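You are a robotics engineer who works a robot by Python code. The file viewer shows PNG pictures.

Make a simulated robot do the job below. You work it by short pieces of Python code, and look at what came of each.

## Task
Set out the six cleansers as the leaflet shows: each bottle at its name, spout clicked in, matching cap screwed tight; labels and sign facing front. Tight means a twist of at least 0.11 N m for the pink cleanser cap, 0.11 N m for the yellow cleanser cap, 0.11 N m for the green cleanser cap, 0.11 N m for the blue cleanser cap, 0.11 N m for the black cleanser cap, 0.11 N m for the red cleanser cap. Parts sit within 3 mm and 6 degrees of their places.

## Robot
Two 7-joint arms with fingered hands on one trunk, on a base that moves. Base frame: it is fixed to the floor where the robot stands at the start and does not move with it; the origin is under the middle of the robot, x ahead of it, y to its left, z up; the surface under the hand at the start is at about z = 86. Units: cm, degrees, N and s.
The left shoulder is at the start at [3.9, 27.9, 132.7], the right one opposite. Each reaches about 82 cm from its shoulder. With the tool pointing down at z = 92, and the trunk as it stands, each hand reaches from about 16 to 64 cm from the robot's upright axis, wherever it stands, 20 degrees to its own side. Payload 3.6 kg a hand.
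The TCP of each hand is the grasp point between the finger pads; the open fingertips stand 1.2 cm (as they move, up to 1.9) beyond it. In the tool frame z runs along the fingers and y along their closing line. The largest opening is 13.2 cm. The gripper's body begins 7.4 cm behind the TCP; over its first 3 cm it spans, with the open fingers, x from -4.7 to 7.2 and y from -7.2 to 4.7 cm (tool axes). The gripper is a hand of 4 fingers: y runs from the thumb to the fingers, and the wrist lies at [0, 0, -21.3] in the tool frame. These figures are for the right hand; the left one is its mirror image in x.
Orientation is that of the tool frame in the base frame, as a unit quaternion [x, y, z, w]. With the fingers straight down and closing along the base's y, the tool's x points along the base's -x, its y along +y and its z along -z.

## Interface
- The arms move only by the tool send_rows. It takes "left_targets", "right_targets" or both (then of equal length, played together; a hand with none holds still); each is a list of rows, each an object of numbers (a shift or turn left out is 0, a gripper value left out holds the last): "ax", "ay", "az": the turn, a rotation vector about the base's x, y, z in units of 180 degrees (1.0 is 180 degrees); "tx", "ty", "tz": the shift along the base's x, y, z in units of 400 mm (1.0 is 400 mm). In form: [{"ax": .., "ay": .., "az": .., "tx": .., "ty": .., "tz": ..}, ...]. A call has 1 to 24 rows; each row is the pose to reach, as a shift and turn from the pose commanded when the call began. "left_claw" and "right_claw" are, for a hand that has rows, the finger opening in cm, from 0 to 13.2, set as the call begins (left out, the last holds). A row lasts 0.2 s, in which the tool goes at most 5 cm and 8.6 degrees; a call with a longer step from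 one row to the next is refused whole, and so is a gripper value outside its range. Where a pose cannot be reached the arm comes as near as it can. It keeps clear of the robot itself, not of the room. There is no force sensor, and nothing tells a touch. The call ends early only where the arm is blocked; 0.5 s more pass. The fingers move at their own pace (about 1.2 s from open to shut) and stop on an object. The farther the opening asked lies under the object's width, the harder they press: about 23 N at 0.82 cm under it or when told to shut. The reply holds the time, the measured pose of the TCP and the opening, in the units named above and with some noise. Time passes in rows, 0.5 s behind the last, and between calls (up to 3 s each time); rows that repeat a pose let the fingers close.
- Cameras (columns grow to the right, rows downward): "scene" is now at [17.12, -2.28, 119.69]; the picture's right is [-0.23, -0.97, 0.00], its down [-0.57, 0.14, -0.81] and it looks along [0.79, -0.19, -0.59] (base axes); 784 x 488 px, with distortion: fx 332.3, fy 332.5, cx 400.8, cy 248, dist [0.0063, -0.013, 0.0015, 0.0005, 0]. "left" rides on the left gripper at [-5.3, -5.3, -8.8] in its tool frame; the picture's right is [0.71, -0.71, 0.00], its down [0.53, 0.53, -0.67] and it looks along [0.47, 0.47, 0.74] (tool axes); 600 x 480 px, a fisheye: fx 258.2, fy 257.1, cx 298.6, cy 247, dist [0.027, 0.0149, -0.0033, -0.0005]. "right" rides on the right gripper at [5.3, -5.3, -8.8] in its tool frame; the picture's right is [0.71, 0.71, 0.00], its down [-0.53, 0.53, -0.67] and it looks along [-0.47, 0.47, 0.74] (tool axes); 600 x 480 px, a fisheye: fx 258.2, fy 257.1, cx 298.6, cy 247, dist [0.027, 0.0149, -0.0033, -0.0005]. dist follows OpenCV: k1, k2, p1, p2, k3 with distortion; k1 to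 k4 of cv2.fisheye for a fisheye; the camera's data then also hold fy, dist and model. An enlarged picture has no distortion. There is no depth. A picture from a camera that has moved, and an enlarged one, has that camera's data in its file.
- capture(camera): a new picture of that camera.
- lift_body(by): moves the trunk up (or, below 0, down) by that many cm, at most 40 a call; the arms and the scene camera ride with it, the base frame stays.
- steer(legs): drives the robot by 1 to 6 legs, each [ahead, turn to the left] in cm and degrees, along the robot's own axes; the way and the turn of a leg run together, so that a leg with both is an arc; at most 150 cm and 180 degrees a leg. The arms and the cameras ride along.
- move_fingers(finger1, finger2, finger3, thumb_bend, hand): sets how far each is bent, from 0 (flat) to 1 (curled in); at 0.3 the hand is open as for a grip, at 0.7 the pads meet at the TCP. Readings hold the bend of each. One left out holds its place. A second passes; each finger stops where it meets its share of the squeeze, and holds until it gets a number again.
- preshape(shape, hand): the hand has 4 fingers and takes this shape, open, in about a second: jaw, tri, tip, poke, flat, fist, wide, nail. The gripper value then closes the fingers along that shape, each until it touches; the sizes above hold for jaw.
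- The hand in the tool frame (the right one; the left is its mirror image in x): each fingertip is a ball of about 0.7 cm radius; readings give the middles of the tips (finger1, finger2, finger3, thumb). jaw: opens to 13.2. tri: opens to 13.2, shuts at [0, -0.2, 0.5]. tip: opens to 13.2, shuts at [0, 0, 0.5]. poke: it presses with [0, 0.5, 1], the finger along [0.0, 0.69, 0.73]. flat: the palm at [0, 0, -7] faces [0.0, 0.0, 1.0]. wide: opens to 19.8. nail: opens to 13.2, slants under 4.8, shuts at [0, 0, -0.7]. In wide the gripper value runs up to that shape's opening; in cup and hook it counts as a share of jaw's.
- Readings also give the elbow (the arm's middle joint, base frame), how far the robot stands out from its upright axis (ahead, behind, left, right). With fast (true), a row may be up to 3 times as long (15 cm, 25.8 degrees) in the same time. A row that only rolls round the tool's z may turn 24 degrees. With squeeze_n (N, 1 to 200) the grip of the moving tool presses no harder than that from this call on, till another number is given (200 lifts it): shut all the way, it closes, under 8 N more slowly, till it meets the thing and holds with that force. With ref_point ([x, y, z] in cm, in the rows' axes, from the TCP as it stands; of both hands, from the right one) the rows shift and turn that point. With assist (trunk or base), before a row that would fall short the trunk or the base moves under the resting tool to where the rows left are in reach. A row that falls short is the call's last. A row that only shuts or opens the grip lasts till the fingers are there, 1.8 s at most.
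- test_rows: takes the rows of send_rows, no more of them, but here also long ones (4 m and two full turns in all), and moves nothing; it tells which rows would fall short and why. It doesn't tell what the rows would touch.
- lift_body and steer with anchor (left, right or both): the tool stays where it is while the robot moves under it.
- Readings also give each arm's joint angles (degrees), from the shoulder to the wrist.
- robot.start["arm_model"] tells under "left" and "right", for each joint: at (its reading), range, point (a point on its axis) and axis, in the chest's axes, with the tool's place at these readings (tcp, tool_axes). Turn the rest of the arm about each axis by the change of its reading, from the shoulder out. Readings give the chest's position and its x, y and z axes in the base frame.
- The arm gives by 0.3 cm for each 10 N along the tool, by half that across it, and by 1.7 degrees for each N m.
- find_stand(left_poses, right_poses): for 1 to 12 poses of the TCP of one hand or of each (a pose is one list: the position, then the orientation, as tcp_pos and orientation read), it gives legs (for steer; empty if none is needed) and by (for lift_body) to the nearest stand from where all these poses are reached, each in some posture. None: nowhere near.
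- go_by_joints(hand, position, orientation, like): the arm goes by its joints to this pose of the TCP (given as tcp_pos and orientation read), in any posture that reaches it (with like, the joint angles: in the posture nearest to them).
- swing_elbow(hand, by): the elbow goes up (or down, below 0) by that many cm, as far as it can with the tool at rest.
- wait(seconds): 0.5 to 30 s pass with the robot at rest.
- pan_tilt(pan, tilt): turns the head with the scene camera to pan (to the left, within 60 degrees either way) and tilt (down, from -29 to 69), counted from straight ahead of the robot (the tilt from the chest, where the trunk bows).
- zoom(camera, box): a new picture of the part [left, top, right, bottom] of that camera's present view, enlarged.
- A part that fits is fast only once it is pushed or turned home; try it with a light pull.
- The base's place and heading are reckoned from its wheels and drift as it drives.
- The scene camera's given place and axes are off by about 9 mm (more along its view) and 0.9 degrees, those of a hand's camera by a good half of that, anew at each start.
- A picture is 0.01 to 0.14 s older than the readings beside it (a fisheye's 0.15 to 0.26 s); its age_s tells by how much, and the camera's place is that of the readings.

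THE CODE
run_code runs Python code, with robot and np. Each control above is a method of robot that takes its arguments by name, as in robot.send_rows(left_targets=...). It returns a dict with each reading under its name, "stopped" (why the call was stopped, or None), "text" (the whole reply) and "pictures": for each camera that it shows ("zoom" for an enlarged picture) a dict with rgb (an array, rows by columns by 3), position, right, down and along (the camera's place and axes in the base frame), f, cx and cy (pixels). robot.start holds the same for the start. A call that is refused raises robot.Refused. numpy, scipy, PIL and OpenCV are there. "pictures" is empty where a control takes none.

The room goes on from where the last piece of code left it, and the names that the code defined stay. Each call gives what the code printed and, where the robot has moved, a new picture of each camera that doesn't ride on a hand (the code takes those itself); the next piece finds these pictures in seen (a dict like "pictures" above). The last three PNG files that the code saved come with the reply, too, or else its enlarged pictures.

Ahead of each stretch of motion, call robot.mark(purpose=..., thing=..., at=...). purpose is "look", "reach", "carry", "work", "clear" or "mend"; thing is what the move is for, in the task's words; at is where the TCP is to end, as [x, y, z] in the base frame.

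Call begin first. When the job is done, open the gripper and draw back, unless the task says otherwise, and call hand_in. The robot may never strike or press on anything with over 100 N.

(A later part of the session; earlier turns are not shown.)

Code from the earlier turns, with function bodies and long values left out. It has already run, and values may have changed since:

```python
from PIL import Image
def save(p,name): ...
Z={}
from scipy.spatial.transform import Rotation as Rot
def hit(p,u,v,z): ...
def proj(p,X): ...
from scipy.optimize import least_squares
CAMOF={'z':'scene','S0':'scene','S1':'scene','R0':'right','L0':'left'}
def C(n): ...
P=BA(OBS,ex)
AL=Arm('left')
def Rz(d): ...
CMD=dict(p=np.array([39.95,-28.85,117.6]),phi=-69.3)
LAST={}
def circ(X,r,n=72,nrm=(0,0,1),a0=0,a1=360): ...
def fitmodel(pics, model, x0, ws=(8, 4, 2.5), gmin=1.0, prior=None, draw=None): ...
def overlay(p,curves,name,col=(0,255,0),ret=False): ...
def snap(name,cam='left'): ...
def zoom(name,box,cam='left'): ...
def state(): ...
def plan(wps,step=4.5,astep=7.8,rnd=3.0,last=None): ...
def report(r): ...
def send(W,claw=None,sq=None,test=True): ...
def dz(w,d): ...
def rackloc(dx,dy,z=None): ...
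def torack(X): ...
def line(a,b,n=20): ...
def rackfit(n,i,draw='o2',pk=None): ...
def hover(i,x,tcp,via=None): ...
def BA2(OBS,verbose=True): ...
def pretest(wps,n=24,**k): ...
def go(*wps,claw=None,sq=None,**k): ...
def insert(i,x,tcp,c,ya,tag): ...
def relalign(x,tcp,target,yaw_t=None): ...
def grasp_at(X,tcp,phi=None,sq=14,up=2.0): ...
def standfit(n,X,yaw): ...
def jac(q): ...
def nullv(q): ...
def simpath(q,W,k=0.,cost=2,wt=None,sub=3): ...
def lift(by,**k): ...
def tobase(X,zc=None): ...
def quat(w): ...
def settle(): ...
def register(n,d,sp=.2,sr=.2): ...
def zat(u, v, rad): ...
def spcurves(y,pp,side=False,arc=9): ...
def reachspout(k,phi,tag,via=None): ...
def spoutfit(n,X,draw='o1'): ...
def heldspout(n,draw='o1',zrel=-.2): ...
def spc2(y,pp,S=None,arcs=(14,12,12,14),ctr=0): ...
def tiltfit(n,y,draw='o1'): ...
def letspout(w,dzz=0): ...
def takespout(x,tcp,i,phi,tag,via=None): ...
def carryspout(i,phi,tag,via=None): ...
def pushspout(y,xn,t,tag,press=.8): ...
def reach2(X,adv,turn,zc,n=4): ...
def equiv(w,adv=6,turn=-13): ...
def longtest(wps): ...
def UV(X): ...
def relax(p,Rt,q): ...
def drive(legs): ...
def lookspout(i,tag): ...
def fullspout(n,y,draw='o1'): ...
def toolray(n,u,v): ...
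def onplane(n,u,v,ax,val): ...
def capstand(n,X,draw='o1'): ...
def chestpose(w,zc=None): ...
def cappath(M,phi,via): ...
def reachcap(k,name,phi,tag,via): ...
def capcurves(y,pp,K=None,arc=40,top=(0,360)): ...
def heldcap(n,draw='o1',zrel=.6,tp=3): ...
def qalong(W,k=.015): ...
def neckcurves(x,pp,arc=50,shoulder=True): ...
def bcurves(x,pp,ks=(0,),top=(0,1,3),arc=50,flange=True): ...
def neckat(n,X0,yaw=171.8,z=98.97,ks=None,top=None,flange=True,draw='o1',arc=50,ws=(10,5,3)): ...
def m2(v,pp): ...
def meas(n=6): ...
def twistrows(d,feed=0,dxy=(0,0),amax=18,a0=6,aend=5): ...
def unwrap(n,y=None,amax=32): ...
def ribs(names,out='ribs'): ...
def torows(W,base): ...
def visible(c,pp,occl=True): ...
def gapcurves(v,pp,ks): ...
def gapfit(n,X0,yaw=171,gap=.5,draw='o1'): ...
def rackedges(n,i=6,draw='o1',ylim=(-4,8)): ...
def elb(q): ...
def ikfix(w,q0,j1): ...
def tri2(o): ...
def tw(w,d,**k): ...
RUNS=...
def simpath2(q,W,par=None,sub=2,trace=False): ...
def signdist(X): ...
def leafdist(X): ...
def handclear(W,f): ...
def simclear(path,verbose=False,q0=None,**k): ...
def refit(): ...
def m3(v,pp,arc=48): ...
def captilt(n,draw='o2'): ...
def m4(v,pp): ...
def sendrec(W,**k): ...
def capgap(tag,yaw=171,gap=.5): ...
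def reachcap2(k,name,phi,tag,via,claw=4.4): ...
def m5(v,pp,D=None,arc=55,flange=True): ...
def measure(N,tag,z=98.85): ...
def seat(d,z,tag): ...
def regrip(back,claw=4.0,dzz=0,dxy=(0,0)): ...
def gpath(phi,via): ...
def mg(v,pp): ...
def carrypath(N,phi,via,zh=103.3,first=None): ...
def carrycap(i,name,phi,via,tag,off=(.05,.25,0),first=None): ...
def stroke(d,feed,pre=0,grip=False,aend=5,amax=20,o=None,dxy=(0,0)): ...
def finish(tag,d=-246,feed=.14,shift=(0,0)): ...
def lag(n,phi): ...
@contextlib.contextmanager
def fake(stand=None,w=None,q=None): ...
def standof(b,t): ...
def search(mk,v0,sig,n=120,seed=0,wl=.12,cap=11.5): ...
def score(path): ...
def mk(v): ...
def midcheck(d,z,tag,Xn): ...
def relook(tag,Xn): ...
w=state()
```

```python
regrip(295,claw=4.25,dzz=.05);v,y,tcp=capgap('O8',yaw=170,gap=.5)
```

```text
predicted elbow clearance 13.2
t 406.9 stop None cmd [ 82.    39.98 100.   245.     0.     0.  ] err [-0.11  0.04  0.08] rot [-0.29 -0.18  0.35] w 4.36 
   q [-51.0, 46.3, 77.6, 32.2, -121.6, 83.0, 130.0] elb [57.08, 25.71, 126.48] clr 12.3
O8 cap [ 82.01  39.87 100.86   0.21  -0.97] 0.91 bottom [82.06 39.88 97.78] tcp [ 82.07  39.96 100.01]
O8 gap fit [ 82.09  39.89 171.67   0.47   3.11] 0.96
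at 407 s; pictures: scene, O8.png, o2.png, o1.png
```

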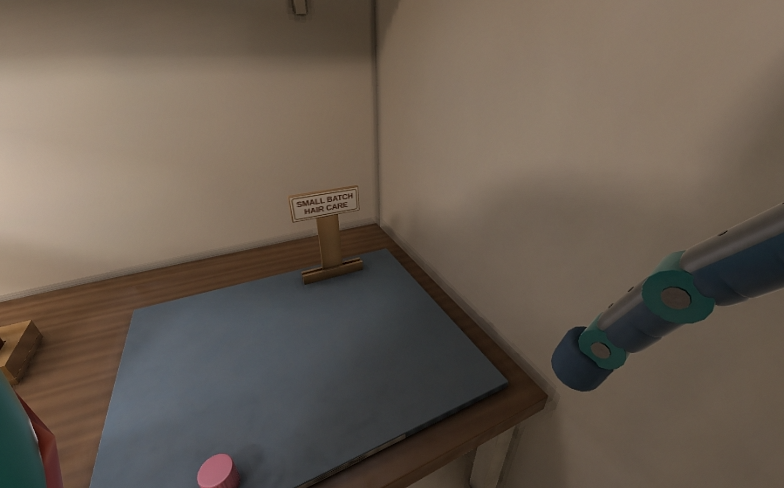

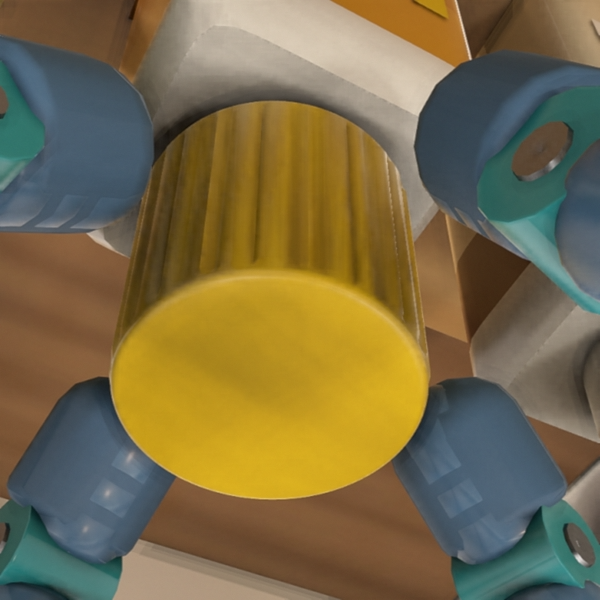

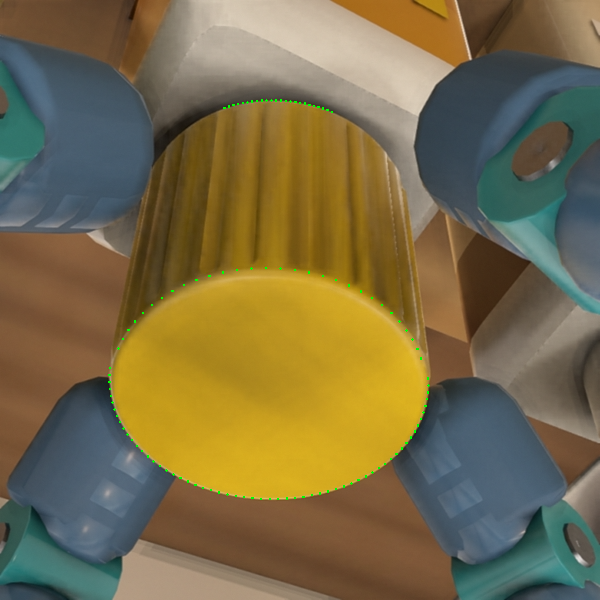

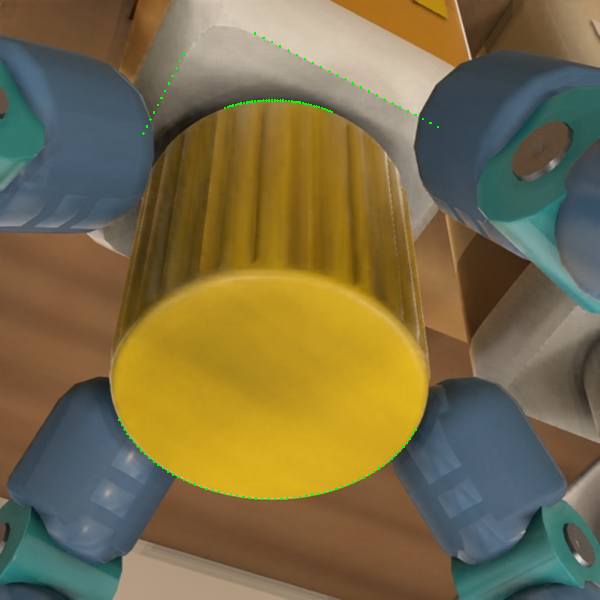

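```python
def finish(tag,d=-246,feed=.14,shift=(0,0),sq=14):
    W=twistrows(d,feed,amax=20,aend=5);w=state();n=1 if np.linalg.norm(shift)<.05 else 2
    W=np.r_[[w]*n,W];W[:,:2]+=shift;sendrec(W,claw=0,sq=sq)
    zoom(tag+'a',[235,165,365,305]);print('lag',lag(tag+'a',CMD['phi']));send(twistrows(-9,0));v,y,tcp=capgap(tag+'b',yaw=168.5,gap=.25);print('lag',lag(tag+'b',CMD['phi']))
    ims=[Image.fromarray(np.asarray(Z[tag+k]['rgb']).astype(np.uint8)).crop((150,60,420,330)) for k in 'ab']
    o=Image.new('RGB',(540,1080))
    for j,im in enumerate(ims):
        a=np.asarray(im).astype(float);m=a[80:180,80:190].max(2).mean();o.paste(Image.fromarray(np.clip(a*130/m,0,255).astype(np.uint8)).resize((540,540),Image.BICUBIC),(0,540*j))
    o.save('pair.png');ribs([tag+'a',tag+'b']);return v
v=finish('O9',d=-283,feed=.18,shift=(-.01,-.04))
```

```text
t 411.8 stop None cmd [ 81.99  39.94  99.82 -38.     0.     0.  ] err [ 0.01  0.01 -0.04] rot [ 0.25 -0.33  0.55] w 2.89 
   q [-56.4, 47.9, 61.2, 32.7, -103.4, 77.3, -150.0] elb [57.16, 26.54, 128.18] clr 13.1
lag 0.58
t 412.7 stop None cmd [ 81.99  39.94  99.82 -47.     0.     0.  ] err [ 0.   -0.07 -0.06] rot [ 0.12 -0.3   0.84] w 2.9 
   q [-57.0, 47.7, 60.5, 33.5, -102.5, 77.2, -158.2] elb [57.08, 26.76, 128.05] clr 13.0
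O9b cap [ 81.86  39.81 100.58   0.06  -0.16] 0.89 bottom [81.87 39.81 97.5 ] tcp [82.04 39.89 99.75]
O9b gap fit [ 81.86  39.83 167.84   0.24   3.09] 0.9
lag 0.82
at 413 s; pictures: scene, o1.png, pair.png, ribs.png
```

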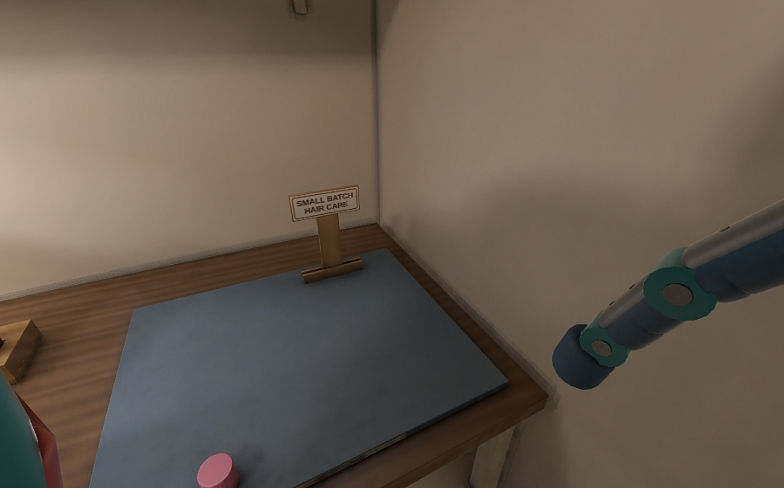

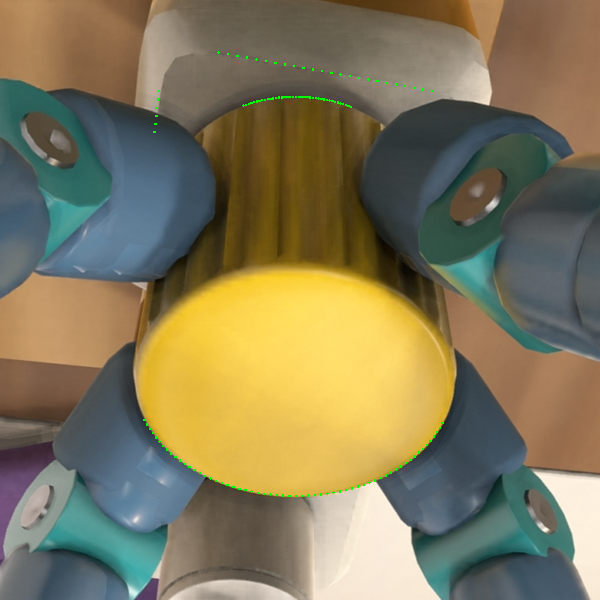

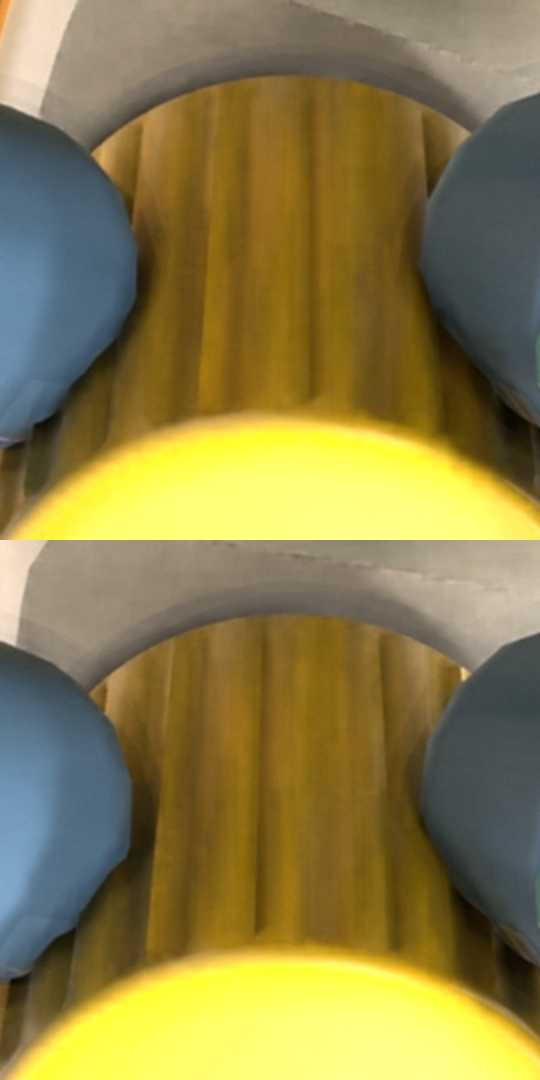

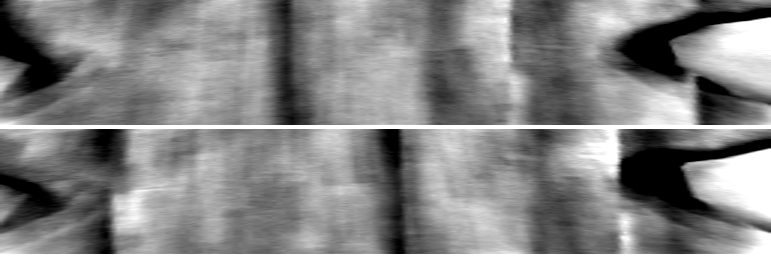

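```python
M=P['pink']
def pinkpath(v,phi=85):
    v=np.array(v);v[0,2]=max(v[0,2],104);v[1,2]=max(v[1,2],95);v[2,2]=max(v[2,2],93);c=CMD['p'];f=CMD['phi'];d=phi-f
    return [[c[0],c[1],104.5,f+d*.03],[79.8,22,107.5,f+d*.22]]+[[a[0],a[1],a[2],f+d*a[3]] for a in v]+[[M[0],M[1],93.3,phi]]
mk=lambda v:pinkpath(v)+[[M[0],M[1],89.6,85]]
def score(path):
    W=np.r_[[state()],plan(path)];Q=simpath2(LAST['r']['left_joint angles'],W,trace=True);c=min(elb(q)[1] for q in Q)
    pen=max(0,Q[:,3].max()-140)+max(0,-160-Q[:,4].min())*.5+max(0,Q[:,5].max()-110)*.5+max(0,Q[:,1].max()-76)*.5+max(0,4-handclear(W,leafdist))+max(0,np.abs(Q[4:,6]).max()-164)*.3
    return c,pen,len(W)-1
v=search(mk,[[75,9,109,.4],[64,-1,103,.6],[53,-5,95,.82]],np.array([2,2,2,.04]),n=200,wl=.2);print(v.round(2),score(mk(v)));print(simclear(mk(v),True),pretest(mk(v)))
```

```text
[[ 75.04   7.58 110.53   0.4 ]
 [ 64.    -1.   105.04   0.6 ]
 [ 51.59  -7.53  95.     0.75]] (np.float64(9.709182903530833), np.float64(1.1146054479269338), 22)
[ 82.  40. 102. -45.] [ -60.   47.   61.   38. -102.   79. -155.] [ 56.  28. 129.] 14.4
[ 82.  38. 105. -40.] [ -65.   44.   64.   52. -101.   83. -141.] [ 54.  30. 130.] 16.1
[ 81.  33. 106. -34.] [ -65.   41.   65.   67. -104.   86. -124.] [ 53.  31. 130.] 16.1
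[ 81.  29. 106. -28.] [ -63.   38.   67.   78. -107.   90. -109.] [ 52.  31. 129.] 15.7
[ 80.  25. 107. -22.] [ -60.   37.   69.   86. -110.   95.  -95.] [ 52.  30. 127.] 15.1
[ 79.  20. 108. -15.] [ -57.   36.   69.   94. -113.  100.  -81.] [ 52.  29. 125.] 14.5
[ 78.  16. 109.  -8.] [ -55.   36.   69.  102. -113.  104.  -67.] [ 52.  29. 124.] 14.1
[ 76.  12. 110.  -1.] [ -53.   38.   67.  109. -113.  106.  -51.] [ 53.  28. 124.] 13.9
[ 75.   8. 110.   6.] [ -51.   39.   64.  115. -111.  108.  -35.] [ 54.  27. 124.] 13.6
[ 72.   5. 109.  14.] [ -51.   39.   59.  122. -112.  107.  -20.] [ 54.  27. 123.] 13.1
[ 68.   2. 107.  22.] [ -50.   38.   53.  128. -114.  105.   -4.] [ 54.  26. 122.] 12.5
[ 65.  -0. 106.  30.] [ -48.   37.   46.  134. -118.  104.   11.] [ 54.  26. 121.] 11.7
[ 62.  -2. 103.  36.] [ -47.   37.   37.  137. -123.  102.   23.] [ 53.  25. 120.] 10.7
[ 59.  -4. 101.  41.] [ -45.   36.   27.  139. -130.  100.   34.] [ 53.  24. 119.] 9.9
[55. -5. 98. 46.] [ -42.   35.   17.  140. -138.   99.   44.] [ 52.  23. 117.] 9.7
[52. -7. 96. 52.] [ -39.   32.    8.  139. -146.   99.   53.] [ 51.  22. 115.] 10.4
[50. -8. 95. 59.] [ -37.   30.    2.  139. -151.   99.   63.] [ 50.  21. 114.] 11.5
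[48. -9. 94. 67.] [ -35.   28.   -2.  140. -155.  100.   73.] [ 50.  20. 113.] 12.4
[46. -9. 94. 75.] [ -34.   27.   -6.  140. -158.  101.   83.] [ 49.  20. 112.] 13.2
[45. -9. 93. 82.] [ -33.   26.  -10.  139. -161.  100.   92.] [ 49.  19. 112.] 13.8
[ 44. -10.  91.  85.] [ -32.   27.  -13.  135. -162.   96.   97.] [ 49.  19. 112.] 13.4
[ 44. -10.  90.  85.] [ -32.   29.  -15.  133. -162.   93.   99.] [ 50.  19. 112.] 12.3
{'n': 22, 'elb': 9.7, 'sign': 22.3, 'leaf': 5.2, 'q': [-32.0, 29.0, -15.0, 133.0, -162.0, 93.0, 99.0], 'j7': 157, 'e': [50.0, 19.0, 112.0]} ('every row is in reach', 22)
at 413 s; pictures: scene
```

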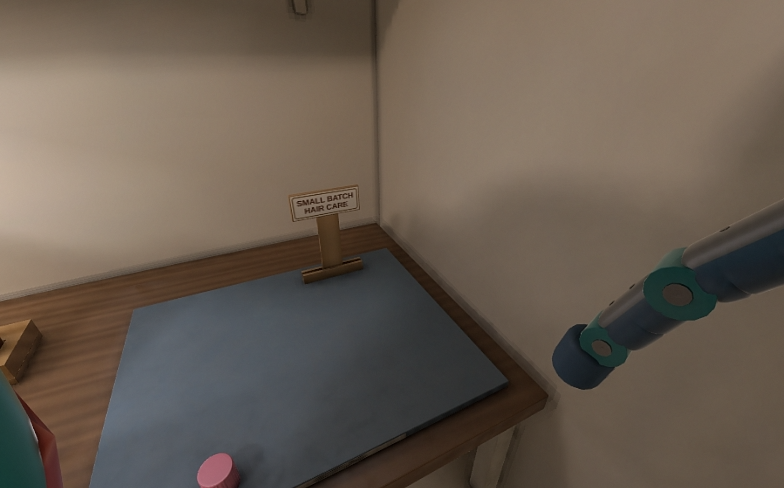

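```python
def ikfixj(w,q0,j,val):
    p,Rt=chestpose(w)
    def f(v):
        q=np.insert(v,j,val);x,R,pts,axs=AL.fk(q);return np.r_[p-x,Rot.from_matrix(Rt@R.T).as_rotvec()*20]
    s=least_squares(f,np.delete(np.array(q0,float),j));return np.insert(s.x,j,val),np.abs(s.fun).max()
for z in (93.3,89.7):
    q=[-32,29,-15,133,-162,93,99]
    for j5 in (-163,-160,-157,-154,-150,-145):
        q,e=ikfixj(np.r_[M[:2],z,85,0,0],q,4,j5);print(z,q.round(),round(e,2),elb(q)[0].round(1),round(elb(q)[1],1))
print()
for q0,W,q1 in RUNS:
    if len(W)>18 and np.linalg.norm(W[0,:3]-W[-1,:3])>10: print(W[-1,:4].round(),np.round(q1),(simpath2(q0,W)-q1).round())
```

```text
93.3 [ -33.   23.   -9.  140. -163.  103.   93.] 0.0 [ 47.1  18.9 111.1] 15.2
93.3 [ -32.   29.  -12.  140. -160.  100.   99.] 0.0 [ 50.1  18.6 112. ] 12.3
93.3 [ -30.   36.  -16.  140. -157.   98.  106.] 0.0 [ 53.3  17.8 113.3] 9.1
93.3 [ -28.   43.  -21.  140. -154.   94.  113.] 0.0 [ 56.7  16.4 115. ] 6.0
93.3 [ -21.   56.  -31.  141. -150.   87.  127.] 0.0 [ 62.1  12.7 118.5] 5.9
93.3 [  -4.   70.  -51.  141. -145.   77.  143.] 0.46 [ 66.9   5.7 123.6] 13.1
89.7 [ -32.   27.  -14.  133. -163.   94.   96.] 0.0 [ 48.8  18.9 111.7] 13.6
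89.7 [ -31.   34.  -18.  133. -160.   92.  103.] 0.0 [ 52.3  18.1 112.9] 10.1
89.7 [ -28.   42.  -23.  133. -157.   88.  112.] 0.0 [ 56.   16.5 114.5] 6.5
89.7 [ -22.   51.  -32.  134. -154.   84.  122.] 0.0 [ 60.1  13.8 116.7] 4.6
89.7 [  -4.   67.  -56.  134. -150.   73.  142.] 0.21 [ 66.1   5.7 121.9] 11.5
89.7 [  -1.   68.  -57.  133. -145.   72.  142.] 0.98 [ 66.6   4.6 122.6] 12.8

[ 79.  15. 103. 215.] [ -52.   35.   61.   98. -117.   96.  155.] [ 1.  0. -0.  0. -0.  1.  0.]
[ 53. -41.  94. 110.] [  27.   36.  -21.   81. -137.   95.  122.] [ 2.  3. -5. -1.  4. -3.  2.]
[ 80.  21. 103. 232.] [ -53.   34.   67.   89. -118.   95.  160.] [ 2. -1.  2.  1. -3.  3. -1.]
[ 41. -25.  94.  60.] [  10.   43.  -36.  121. -140.   98.  103.] [ 4.  4. -5.  0.  3. -4.  5.]
[56. -6. 94. 70.] [ -40.   28.   15.  133. -144.   96.   61.] [ 1. -2.  1.  0. -1.  1. -2.]
at 413 s; pictures: none, as the robot has not moved
```

```python
for b_,t_ in ((-6,13),(-12,0),(-12,10),(-18,0),(-18,10),(-24,0),(-24,10),(-30,5)):
    st=standof(b_,t_)
    with fake(st):
        o=[]
        for j5 in (-155,-145,-138,-130):
            q,e=ikfixj(np.r_[M[:2],89.7,85,0,0],[5,45,-35,110,-145,85,90],4,j5);o.append(f"{j5}: e{e:.1f} {elb(q)[0].round()} c{elb(q)[1]:.1f} J4 {q[3]:.0f}")
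        q,e=ikfixj(np.r_[83,46.2,99.8,100,0,0],[-40,60,45,50,-105,80,0],4,-112)
        print(b_,t_,UV([st[0],st[1],0])[:2].round(1),' | '.join(o),'| p1',q.round()[:5],round(elb(q)[1],1))
print([k for k in Z if CAMOF[k]=='scene'][:40])
```

```text
-6 13 [7.9 7.5] -155: e0.0 [ 50.  19. 109.] c13.4 J4 118 | -145: e0.0 [ 56.  17. 112.] c6.1 J4 119 | -138: e0.0 [ 61.  13. 117.] c4.7 J4 119 | -130: e0.3 [ 64.   1. 129.] c18.4 J4 119 | p1 [ -40.   59.   53.   37. -112.] 12.0
-12 0 [ 6.9 13.5] -155: e0.0 [ 51.  18. 109.] c12.2 J4 119 | -145: e0.0 [ 57.  16. 113.] c4.9 J4 119 | -138: e0.0 [ 62.  12. 117.] c4.6 J4 120 | -130: e0.3 [ 65.   1. 128.] c18.0 J4 120 | p1 [ -52.   47.   64.   44. -112.] 11.8
-12 10 [ 5.9 13.2] -155: e0.0 [ 48.  19. 108.] c14.7 J4 111 | -145: e0.0 [ 54.  18. 111.] c8.6 J4 111 | -138: e0.0 [ 58.  16. 115.] c4.9 J4 111 | -130: e0.0 [ 62.  11. 120.] c7.6 J4 112 | p1 [ -43.   56.   53.   48. -112.] 11.5
-18 0 [ 5.2 19.3] -155: e0.0 [ 49.  19. 108.] c14.0 J4 109 | -145: e0.0 [ 54.  17. 111.] c8.1 J4 109 | -138: e0.0 [ 58.  16. 114.] c4.5 J4 109 | -130: e0.0 [ 61.  12. 119.] c6.5 J4 110 | p1 [ -52.   46.   61.   57. -112.] 11.2
-18 10 [ 3.7 18.8] -155: e0.0 [ 47.  19. 108.] c15.9 J4 99 | -145: e0.0 [ 51.  18. 111.] c11.3 J4 99 | -138: e0.0 [ 54.  17. 113.] c8.2 J4 99 | -130: e0.0 [ 57.  15. 117.] c6.7 J4 100 | p1 [ -40.   57.   49.   56. -112.] 11.1
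-24 0 [ 3.5 25. ] -155: e0.0 [ 48.  19. 108.] c15.0 J4 97 | -145: e0.0 [ 52.  18. 111.] c10.5 J4 97 | -138: e0.0 [ 55.  17. 113.] c7.5 J4 97 | -130: e0.0 [ 58.  15. 117.] c6.1 J4 97 | p1 [ -50.   47.   56.   65. -112.] 11.0
-24 10 [ 1.6 24.4] -155: e0.0 [ 45.  19. 110.] c16.9 J4 85 | -145: e0.0 [ 49.  19. 112.] c13.8 J4 85 | -138: e0.0 [ 51.  18. 114.] c11.4 J4 85 | -130: e0.0 [ 53.  17. 116.] c9.7 J4 86 | p1 [ -36.   59.   43.   59. -112.] 11.0
-30 5 [ 0.6 30.4] -155: e0.0 [ 45.  19. 111.] c17.0 J4 75 | -145: e0.0 [ 48.  19. 113.] c14.6 J4 75 | -138: e0.0 [ 50.  19. 114.] c12.8 J4 76 | -130: e0.0 [ 52.  18. 117.] c11.3 J4 76 | p1 [ -40.   57.   45.   65. -112.] 10.9
['a1', 'a2', 'a3', 'b1', 'b2', 'b3', 'd1', 'd2', 'd3', 'z', 'S0', 'S1', 'f3', 'S2', 'g1', 'S3', 'h1', 'h2', 'h3', 'S4', 'S5', 'j1', 'j2', 'j3', 'S6', 'k2', 'l2', 'm2', 'y3', 'y5', 'y6', 'A3', 'A5', 'A8', 'A10', 'A13', 'A16', 'F0', 'S21', 'H4']
at 413 s; pictures: none, as the robot has not moved
```

```python
def pinkpath2(v,phi=70):
    v=np.array(v);v[:,2]=np.maximum(v[:,2],[106,100,95,93]);c=CMD['p'];f=CMD['phi'];d=phi-f
    return [[c[0],c[1],104.5,f+d*.03],[79.8,22,108,f+d*.2]]+[[a[0],a[1],a[2],f+d*a[3]] for a in v]+[[M[0],M[1],93.3,phi]]
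mk=lambda v:pinkpath2(v)+[[M[0],M[1],89.6,70]]*1
def score(path):
    W=np.r_[[state()],plan(path)];W=np.r_[W,[W[-1]]*6];Q=simpath2(LAST['r']['left_joint angles'],W,trace=True);c=min(elb(q)[1] for q in Q)
    pen=max(0,Q[:,3].max()-140)+max(0,-156-Q[:,4].min())*.5+max(0,Q[:,5].max()-110)*.5+max(0,Q[:,1].max()-80)*.5+max(0,4-handclear(W,leafdist))+max(0,3-handclear(W,signdist))+max(0,np.abs(Q[4:,6]).max()-164)*.3
    return c,pen,len(W)-7
v0=[[73,-2,114,.42],[60,-20,113,.62],[51,-21,100,.8],[46,-15,94,.92]]
print(score(mk(v0)))
v=search(mk,v0,np.array([2,2,2,.03]),n=250,wl=.15);print(v.round(2),score(mk(v)));print(simclear(mk(v),True),pretest(mk(v)))
```

```text
(np.float64(5.875358954553429), np.float64(3.8644024253143883), 25)
[[ 72.81  -4.36 113.51   0.35]
 [ 66.25 -14.69 108.32   0.48]
 [ 36.3  -31.44 116.24   0.64]
 [ 42.61 -23.14  84.6    1.02]] (np.float64(11.507833232751747), 0.0, 33)
[ 82.  40. 102. -46.] [ -60.   47.   61.   38. -102.   79. -155.] [ 56.  28. 129.] 14.4
[ 82.  38. 105. -41.] [ -65.   44.   64.   52. -101.   83. -142.] [ 54.  30. 130.] 16.2
[ 81.  34. 106. -36.] [ -65.   41.   65.   66. -104.   86. -127.] [ 53.  31. 130.] 16.2
[ 81.  29. 107. -32.] [ -64.   39.   67.   77. -107.   90. -113.] [ 52.  31. 129.] 16.0
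[ 80.  25. 107. -27.] [ -61.   37.   69.   86. -110.   95. -101.] [ 52.  30. 127.] 15.5
[ 79.  21. 108. -23.] [ -58.   37.   70.   94. -112.  100.  -90.] [ 52.  29. 126.] 14.9
[ 78.  16. 109. -20.] [ -55.   37.   69.  101. -112.  103.  -79.] [ 53.  29. 125.] 14.6
[ 77.  12. 110. -17.] [ -54.   39.   67.  107. -112.  106.  -68.] [ 54.  28. 125.] 14.4
[ 76.   8. 111. -14.] [ -52.   42.   65.  112. -110.  107.  -56.] [ 55.  27. 125.] 14.3
[ 75.   4. 112. -11.] [ -50.   46.   62.  115. -108.  107.  -45.] [ 57.  25. 125.] 14.2
[ 74.  -0. 113.  -8.] [ -48.   52.   58.  118. -105.  107.  -33.] [ 60.  24. 126.] 14.4
[ 72.  -5. 113.  -5.] [ -46.   58.   53.  120. -103.  105.  -21.] [ 62.  22. 128.] 15.2
[ 70.  -8. 112.  -0.] [ -43.   62.   45.  122. -103.  100.   -8.] [ 64.  20. 128.] 15.9
[ 68. -12. 110.   5.] [ -38.   67.   36.  123. -104.   97.    5.] [ 65.  17. 129.] 16.4
[ 65. -15. 109.   9.] [ -31.   70.   26.  124. -105.   94.   17.] [ 67.  14. 129.] 16.9
[ 62. -17. 110.  12.] [ -24.   74.   19.  129. -103.   95.   30.] [ 68.  11. 129.] 17.7
[ 58. -19. 111.  14.] [ -14.   77.   10.  132. -102.   96.   42.] [ 69.   8. 130.] 18.9
[ 54. -21. 112.  17.] [   0.   77.   -2.  135. -100.   98.   53.] [ 69.   3. 129.] 20.3
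[ 50. -24. 113.  19.] [  15.   74.  -13.  136. -100.  102.   65.] [ 69.  -2. 128.] 21.7
[ 47. -26. 113.  21.] [ 27.  68. -23. 136. -99. 106.  75.] [ 67.  -7. 127.] 23.9
[ 43. -28. 114.  23.] [ 38.  62. -31. 134. -99. 108.  84.] [ 66. -12. 127.] 26.9
[ 39. -30. 115.  26.] [ 48.  57. -38. 130. -98. 109.  93.] [ 63. -16. 128.] 29.8
[ 37. -31. 114.  32.] [  51.   54.  -44.  129. -100.  106.  101.] [ 62. -18. 128.] 30.7
[ 38. -29. 110.  39.] [  46.   57.  -49.  131. -106.  100.  107.] [ 63. -16. 127.] 29.1
[ 39. -28. 106.  47.] [  40.   59.  -52.  131. -112.   96.  113.] [ 64. -13. 126.] 27.1
[ 40. -26. 102.  55.] [  34.   60.  -54.  130. -119.   91.  118.] [ 65. -11. 124.] 24.9
[ 41. -25.  98.  62.] [  29.   60.  -56.  128. -125.   87.  123.] [ 65.  -9. 123.] 22.6
[ 42. -23.  94.  70.] [  23.   60.  -58.  126. -131.   82.  127.] [ 65.  -6. 121.] 20.2
[ 43. -19.  93.  72.] [  17.   64.  -59.  130. -136.   79.  131.] [ 66.  -3. 122.] 18.0
[ 44. -15.  93.  71.] [  11.   68.  -60.  136. -141.   77.  133.] [ 67.  -0. 123.] 16.7
[ 44. -11.  93.  70.] [   5.   71.  -61.  140. -147.   75.  134.] [ 67.   3. 124.] 15.4
[ 44. -10.  91.  70.] [   2.   70.  -62.  137. -151.   72.  133.] [ 67.   4. 123.] 13.7
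[ 44. -10.  90.  70.] [   1.   68.  -62.  135. -152.   71.  131.] [ 67.   4. 123.] 12.9
{'n': 33, 'elb': 12.9, 'sign': 12.3, 'leaf': 9.3, 'q': [1.0, 68.0, -62.0, 135.0, -152.0, 71.0, 131.0], 'j7': 157, 'e': [67.0, 4.0, 123.0]} ('every row is in reach', 33)
at 413 s; pictures: scene
```

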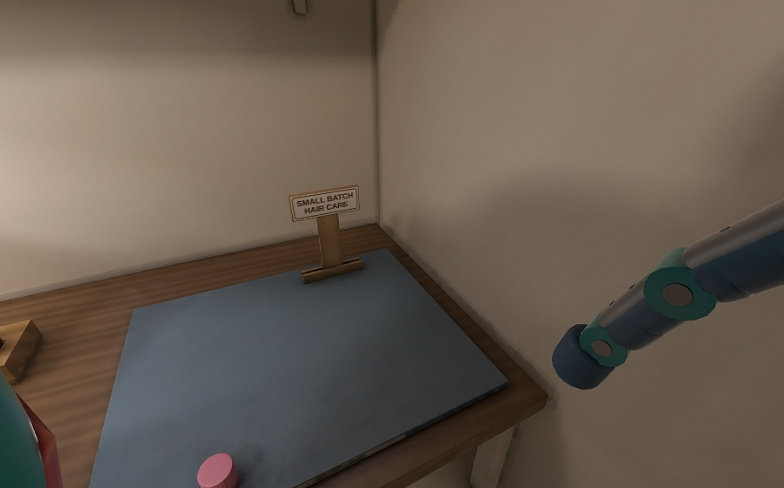

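```python
for k in [k for k in Z if CAMOF[k]=='scene']:
    p=Z[k];a=np.array(p['along']);print(k,np.round(p['position']),round(np.degrees(np.arctan2(a[1],a[0]))),round(np.degrees(np.arcsin(a[2]))),round(p['f']),end=' | ')
print(LAST['r']['stands out'])
save(Z['S0'],'o1.png');save(Z['S2'],'o2.png');save(Z['S3'],'o3.png')
```

```text
a1 [ 17.  -2. 120.] -13 -36 1014 | a2 [ 17.  -2. 120.] -13 -36 809 | a3 [ 17.  -2. 120.] -13 -36 869 | b1 [ 16.   5. 120.] 28 -33 1244 | b2 [ 16.   5. 120.] 28 -33 1159 | b3 [ 16.   5. 120.] 28 -33 1015 | d1 [ 16.   5. 120.] 28 -33 1476 | d2 [ 16.   5. 120.] 28 -33 999 | d3 [ 16.   5. 120.] 28 -33 920 | z [ 17.  -2. 120.] -13 -36 523 | S0 [ 17.  -2. 120.] -13 -36 332 | S1 [ 20. -13. 126.] -35 -30 1298 | f3 [ 16.   5. 120.] 28 -33 561 | S2 [ 17.  20. 120.] 75 -33 332 | g1 [ 17.  20. 120.] 75 -33 704 | S3 [ 24.   8. 120.] 12 -33 332 | h1 [ 24.   8. 120.] 12 -33 1235 | h2 [ 24.   8. 120.] 12 -33 924 | h3 [ 24.   8. 120.] 12 -33 1246 | S4 [ 17.  -3. 120.] -40 -33 332 | S5 [ 20.  -5. 121.] -21 -30 332 | j1 [ 20.  -5. 121.] -21 -30 903 | j2 [ 20.  -5. 121.] -21 -30 812 | j3 [ 20.  -5. 121.] -21 -30 624 | S6 [ 20.  -4. 121.] -21 -30 332 | k2 [ 20.  -4. 121.] -21 -30 1077 | l2 [ 20.  -4. 121.] -21 -30 1248 | m2 [ 20.  -4. 121.] -21 -30 1008 | y3 [ 20.  -4. 126.] -21 -30 1008 | y5 [ 20.  -4. 126.] -21 -30 1153 | y6 [ 20.  -4. 126.] -21 -30 2172 | A3 [ 20.  -4. 126.] -21 -30 2704 | A5 [ 20.  -4. 126.] -21 -30 1793 | A8 [ 20.  -4. 126.] -21 -30 1796 | A10 [ 20.  -4. 126.] -21 -30 1796 | A13 [ 20.  -4. 126.] -21 -30 1796 | A16 [ 20.  -4. 126.] -21 -30 1796 | F0 [ 20.  -4. 126.] -21 -30 1353 | S21 [ 20. -13. 126.] -35 -30 332 | H4 [ 20. -13. 126.] -35 -30 706 | N1 [ 20. -13. 126.] -35 -30 810 | N2 [ 20. -13. 126.] -35 -30 1621 | [33.7, 35.1, 81.0, 34.7]
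at 413 s; pictures: o1.png, o2.png, o3.png
```

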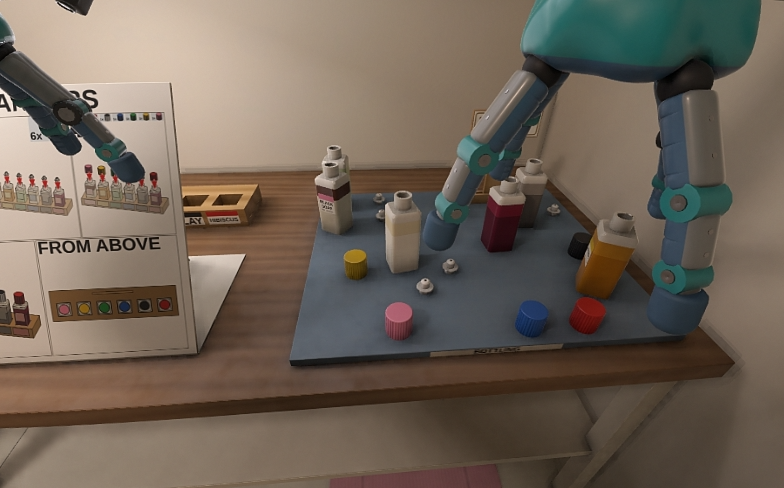

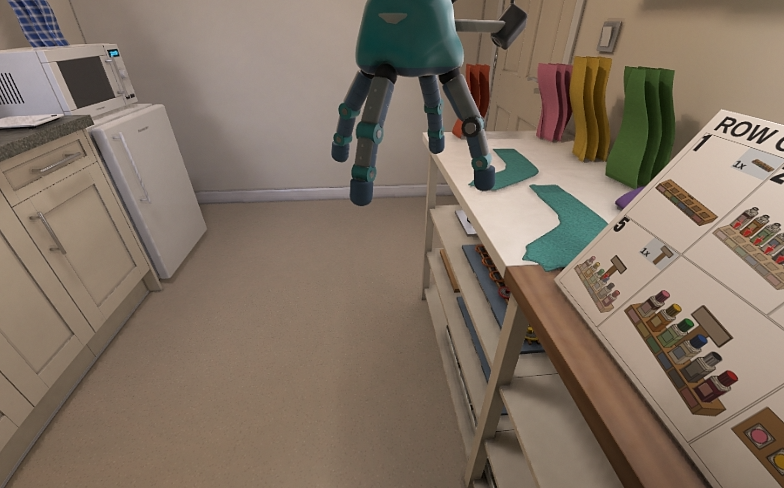

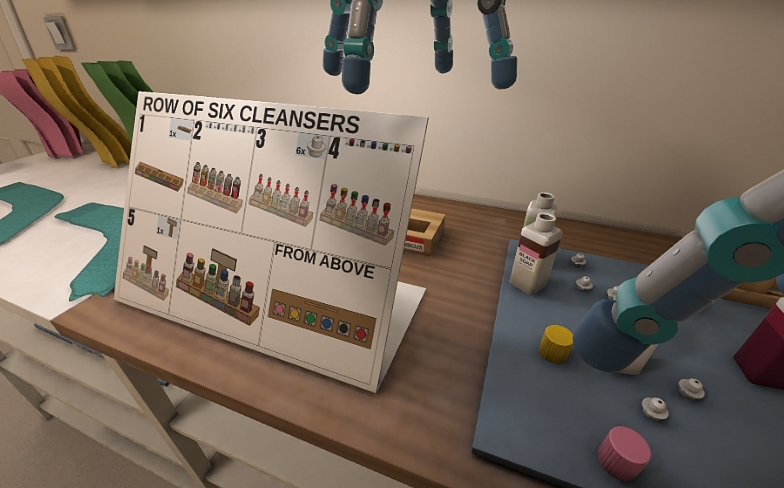

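```python
p=C('S2')
for uv in ((163,291),(80,385),(2,468)): X=hit(p,*uv,0);print('cab',X.round(),UV(X).round())
for uv in ((465,485),(422,298)): X=hit(p,*uv,0);print('leg',X.round(),UV(X).round())
X=hit(p,505,266,86.1);print('table corner',X.round(),UV(X).round())
p=C('S0');P['leafBR']=hit(p,197,353,86.2);print(P['leafBR'],hit(C('S3'),377,391,86.2),hit(C('S3'),115,300,86.2))
print(UV(LAST['r']['right_elbow']),LAST['r']['right_tcp_pos'])
```

```text
cab [-68. 188.   0.] [-96. 175.   0.]
cab [-83. 132.   0.] [-103.  118.    0.]
cab [-95. 102.  -0.] [-110.   86.   -0.]
leg [51. 60.  0.] [41. 67.  0.]
leg [ 66. 146.   0.] [ 43. 155.   0.]
table corner [48. 60. 86.] [38. 67. 86.]
[46.66 13.74 86.2 ] [46.84 13.52 86.2 ] [53.11 55.21 86.2 ]
[  1.18 -25.76 160.88] [15.46, -25.1, 116.57]
at 413 s; pictures: none, as the robot has not moved
```

```python
LB=np.array([46.7,13.65,86.2]);LU=np.array([6.3,41.6,0]);LV=np.array([61.6,11.8,112.4])-LB
def boarddist(X):
    X=np.atleast_2d(X)-LB;a=np.clip(X@LU/(LU@LU),0,1);b=np.clip(X@LV/(LV@LV),0,1);return np.linalg.norm(X-a[:,None]*LU-b[:,None]*LV,axis=1).min()
leafdist=boarddist
def elb(q):
    h_=LAST['r']['robot x, y, heading'][2];o=np.array(LAST['r']['chest position']);pts=Rz(h_+.3).apply(AL.fk(q)[2])+o;s=np.linspace(0,1,15)[:,None]
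    return pts[3],boarddist(np.r_[pts[3]+(pts[5]-pts[3])*s,pts[3]+(pts[1]-pts[3])*s])
def anchorsim(w,q,b,t,n=14):
    c=[]
    for k in range(1,n+1):
        with fake(standof(b*k/n,t*k/n)):
            q=simpath2(q,np.array([w,w]));c.append(elb(q)[1])
    return q,min(c)
q1=simpath2(LAST['r']['left_joint angles'],np.r_[[state()],plan([[82,39.9,105,-45]])])
for b_,t_ in ((-24,10),(-30,5),(-30,10),(-36,5)):
    q,c=anchorsim(np.r_[82,39.9,105,-45,0,0],q1,b_,t_)
    with fake(standof(b_,t_),[82,39.9,105,-45],q):
        print(b_,t_,q.round(),round(c,1),elb(q)[0].round())
        for v in ([[75,9,109,.4],[64,-1,105,.6],[53,-6,97,.82]],[[75,9,113,.4],[64,-1,112,.6],[50,-6,104,.82]],[[73,12,116,.4],[60,2,116,.6],[47,-5,107,.82]]):
            print('   ',simclear(pinkpath(v)+[[M[0],M[1],89.6,85]]))
```

```text
-24 10 [ -39.   62.   45.   74. -110.   90. -108.] 13.9 [ 55.  51. 127.]
    {'n': 21, 'elb': 8.2, 'sign': 22.8, 'leaf': 4.6, 'q': [28.0, 33.0, -38.0, 85.0, -137.0, 88.0, 103.0], 'j7': 106, 'e': [51.0, 18.0, 114.0]}
    {'n': 21, 'elb': 8.9, 'sign': 25.4, 'leaf': 6.5, 'q': [32.0, 37.0, -46.0, 85.0, -131.0, 84.0, 108.0], 'j7': 108, 'e': [53.0, 17.0, 116.0]}
    {'n': 21, 'elb': 9.2, 'sign': 27.7, 'leaf': 3.8, 'q': [34.0, 39.0, -51.0, 85.0, -128.0, 81.0, 110.0], 'j7': 111, 'e': [54.0, 17.0, 117.0]}
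-30 5 [ -40.   60.   47.   77. -111.   92. -102.] 13.5 [ 56.  53. 126.]
    {'n': 21, 'elb': 8.7, 'sign': 22.8, 'leaf': 4.6, 'q': [32.0, 32.0, -36.0, 75.0, -136.0, 86.0, 102.0], 'j7': 102, 'e': [50.0, 18.0, 115.0]}
    {'n': 21, 'elb': 10.0, 'sign': 25.4, 'leaf': 6.5, 'q': [35.0, 36.0, -44.0, 76.0, -130.0, 82.0, 105.0], 'j7': 106, 'e': [52.0, 18.0, 117.0]}
    {'n': 21, 'elb': 10.5, 'sign': 27.7, 'leaf': 3.8, 'q': [37.0, 38.0, -49.0, 76.0, -126.0, 80.0, 107.0], 'j7': 109, 'e': [53.0, 17.0, 118.0]}
-30 10 [ -31.   67.   37.   72. -109.   90. -102.] 13.8 [ 56.  53. 127.]
    {'n': 21, 'elb': 9.7, 'sign': 22.8, 'leaf': 4.6, 'q': [37.0, 28.0, -39.0, 67.0, -135.0, 84.0, 97.0], 'j7': 100, 'e': [48.0, 19.0, 116.0]}
    {'n': 21, 'elb': 11.9, 'sign': 25.4, 'leaf': 6.5, 'q': [40.0, 31.0, -47.0, 68.0, -129.0, 81.0, 100.0], 'j7': 101, 'e': [49.0, 18.0, 117.0]}
    {'n': 21, 'elb': 12.4, 'sign': 27.7, 'leaf': 3.8, 'q': [42.0, 33.0, -52.0, 68.0, -125.0, 78.0, 102.0], 'j7': 104, 'e': [50.0, 18.0, 118.0]}
-36 5 [ -32.   65.   39.   75. -110.   91.  -97.] 13.5 [ 58.  56. 127.]
    {'n': 21, 'elb': 10.3, 'sign': 22.8, 'leaf': 4.6, 'q': [43.0, 26.0, -37.0, 54.0, -134.0, 81.0, 94.0], 'j7': 95, 'e': [46.0, 18.0, 117.0]}
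    {'n': 21, 'elb': 13.2, 'sign': 25.4, 'leaf': 6.5, 'q': [45.0, 28.0, -44.0, 54.0, -128.0, 78.0, 96.0], 'j7': 97, 'e': [47.0, 18.0, 119.0]}
    {'n': 21, 'elb': 13.9, 'sign': 27.7, 'leaf': 3.8, 'q': [46.0, 30.0, -50.0, 54.0, -123.0, 76.0, 98.0], 'j7': 100, 'e': [48.0, 18.0, 119.0]}
at 413 s; pictures: none, as the robot has not moved
```

```python
p=C('S2');print('green decor',hit(p,612,180,85).round(),hit(p,655,192,85).round(),'purple',hit(p,618,203,86).round())
robot.mark(purpose='clear',thing='yellow cleanser cap',at=[81.5,38.0,107.0])
c=CMD['p'];W=plan([[c[0],c[1],104,-46],[81.6,37.5,107.5,-40]]);send(np.r_[[state()],W],claw=4.35);settle();snap('P0')
robot.mark(purpose='reach',thing='pink cleanser cap',at=[44.1,-9.6,89.7])
r=robot.steer(legs=[[-32,9]],anchor='left');print(r['stopped'],r['robot x, y, heading']);report(r);print(UV(r['right_elbow']),r['right_tcp_pos'],r['chest position'])
```

```text
green decor [101.  91.  85.] [105.  81.  85.] purple [88. 76. 86.]
t 415.0 stop None cmd [ 81.6  37.5 107.5 -40.    0.    0. ] err [-0.14  0.08  0.03] rot [ 0.03 -0.25  0.23] w 4.36 
   q [-63.2, 41.8, 72.7, 55.8, -108.7, 89.3, -140.0] elb [53.58, 29.25, 130.17] clr 17.2
settled err [-0.12  0.12  0.01] w 4.36
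None [3.68, 31.66, -73.4]
t 424.0 stop None cmd [ 81.6  37.5 107.5 -40.    0.    0. ] err [-0.19  0.29 -0.12] rot [ 0.31 -0.48  0.48] w 4.36 
   q [-25.6, 65.2, 40.5, 75.2, -114.4, 97.2, -93.0] elb [56.4, 52.98, 126.08] clr 14.7
[ -6.76  -1.77 157.63] [12.75, 7.45, 116.69] [3.2, 31.44, 136.35]
at 424 s; pictures: scene, P0.png
```

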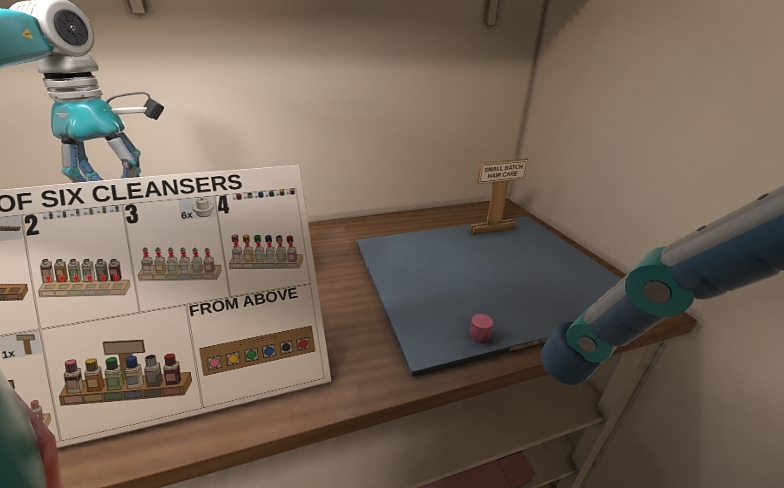

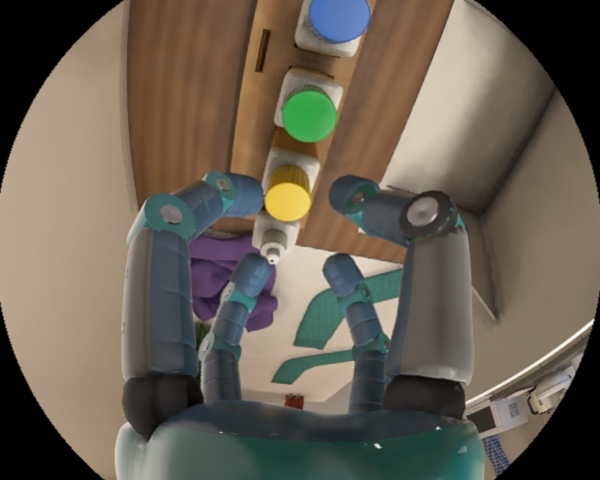

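```python
settle();CUR=7
zoom('P1',[440,290,520,360],cam='scene');p=C('P1');print(proj(p,P['pink']))
x,i=fitmodel([p],lambda x,pp:[circ(x[:3],1.59,60)],hit(p,*proj(p,P['pink']),90.3),ws=(25,12,6,3),gmin=.4,prior=[9,9,.01],draw='o1');print(x,i,P['pink'])
snap('P2');p=C('P2');overlay(p,[circ(np.r_[q,100.6],1.59,30) for q in ([81.95,39.9],[81.15,33.7],[80.35,27.6])],'o2')
snap('P3',cam='scene');p=C('P3');print(proj(p,LB),proj(p,LB+LV))
```

```text
settled err [-0.38  0.52 -0.09] w 4.36
[397.85 214.28]
[43.95 -9.92 90.3 ] 0.78 [44.07 -9.62 90.27]
[331.36 379.86] [297.   165.14]
at 424 s; pictures: scene, P2.png, o2.png, P3.png
```

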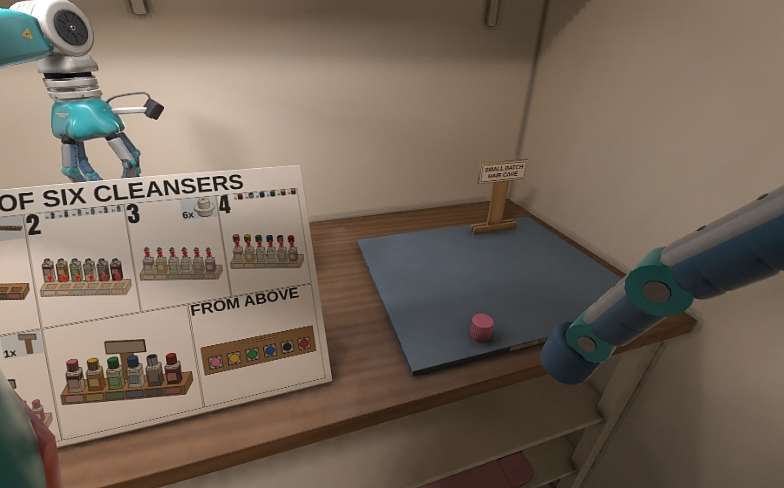

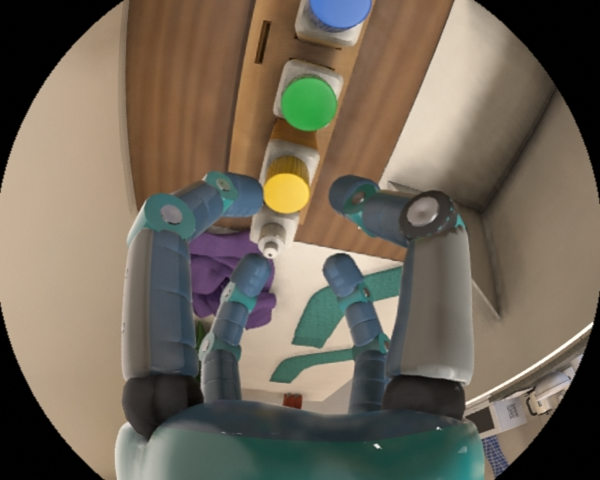

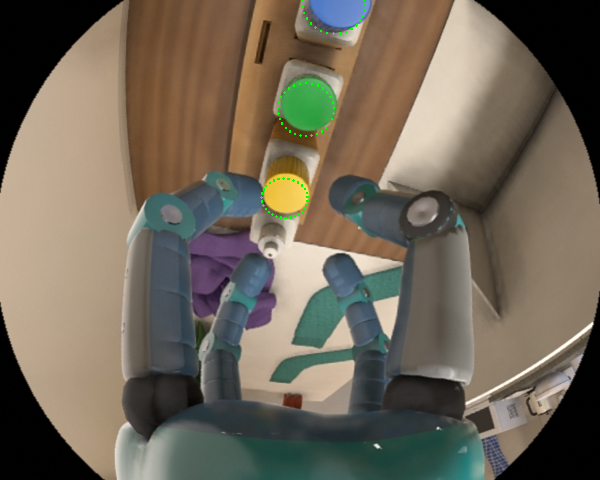

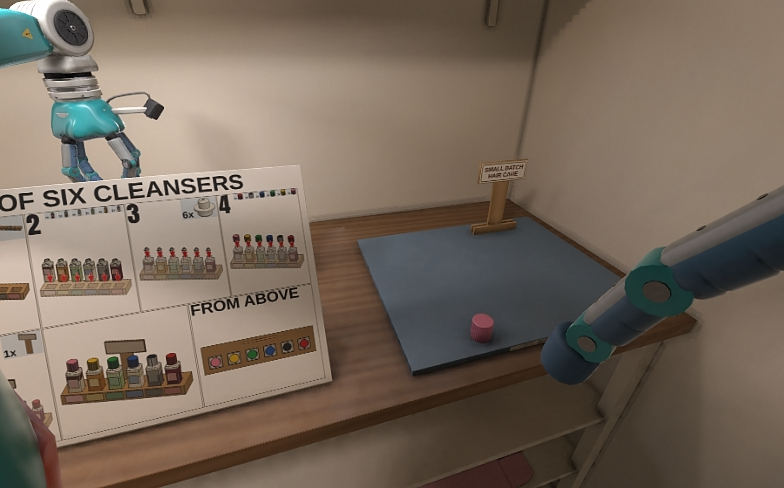

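```python
CMD['p']=CMD['p']+[-.3,.45,-.05];CMD['phi']+=.3;P['pink']=np.array([43.98,-9.87,90.3]);M=P['pink'];f=CMD['phi'];d=75-f
path=[[79.5,22,110,f+d*.18],[74,9,113,f+d*.36],[63,-1,112,f+d*.58],[50,-7,104,f+d*.8],[M[0]+.8,M[1]+.4,96.5,75-d*.05],[M[0],M[1],94,75]]
s=simclear(path+[[M[0],M[1],89.6,75]]);t=pretest(path+[[M[0],M[1],89.6,75]]);print(s,t);assert s['elb']>10 and s['leaf']>4.5 and t[0].startswith('every')
sendrec(plan(path));settle();zoom('P4',[240,125,360,245]);x,tcp=capstand('P4',M);print(elb(LAST['r']['left_joint angles']))
```

```text
{'n': 20, 'elb': 13.5, 'sign': 25.1, 'leaf': 5.8, 'q': [43.0, 29.0, -46.0, 60.0, -128.0, 79.0, 87.0], 'j7': 91, 'e': [48.0, 18.0, 118.0]} ('every row is in reach', 20)
t 428.6 stop None cmd [43.98 -9.87 94.   75.    0.    0.  ] err [-0.04 -0.1  -0.26] rot [0.41 0.6  0.21] w 4.36 
   q [40.6, 29.8, -36.4, 68.9, -132.6, 89.5, 87.3] elb [48.29, 18.56, 117.5] clr 14.9
settled err [-0.04 -0.09 -0.23] w 4.36
cap [44.03 -9.95 90.41] 0.8 d [ 0.04  0.12 -3.33]
(array([ 48.33,  18.75, 117.65]), np.float64(14.614416125561402))
at 429 s; pictures: scene, P4.png, o1.png
```

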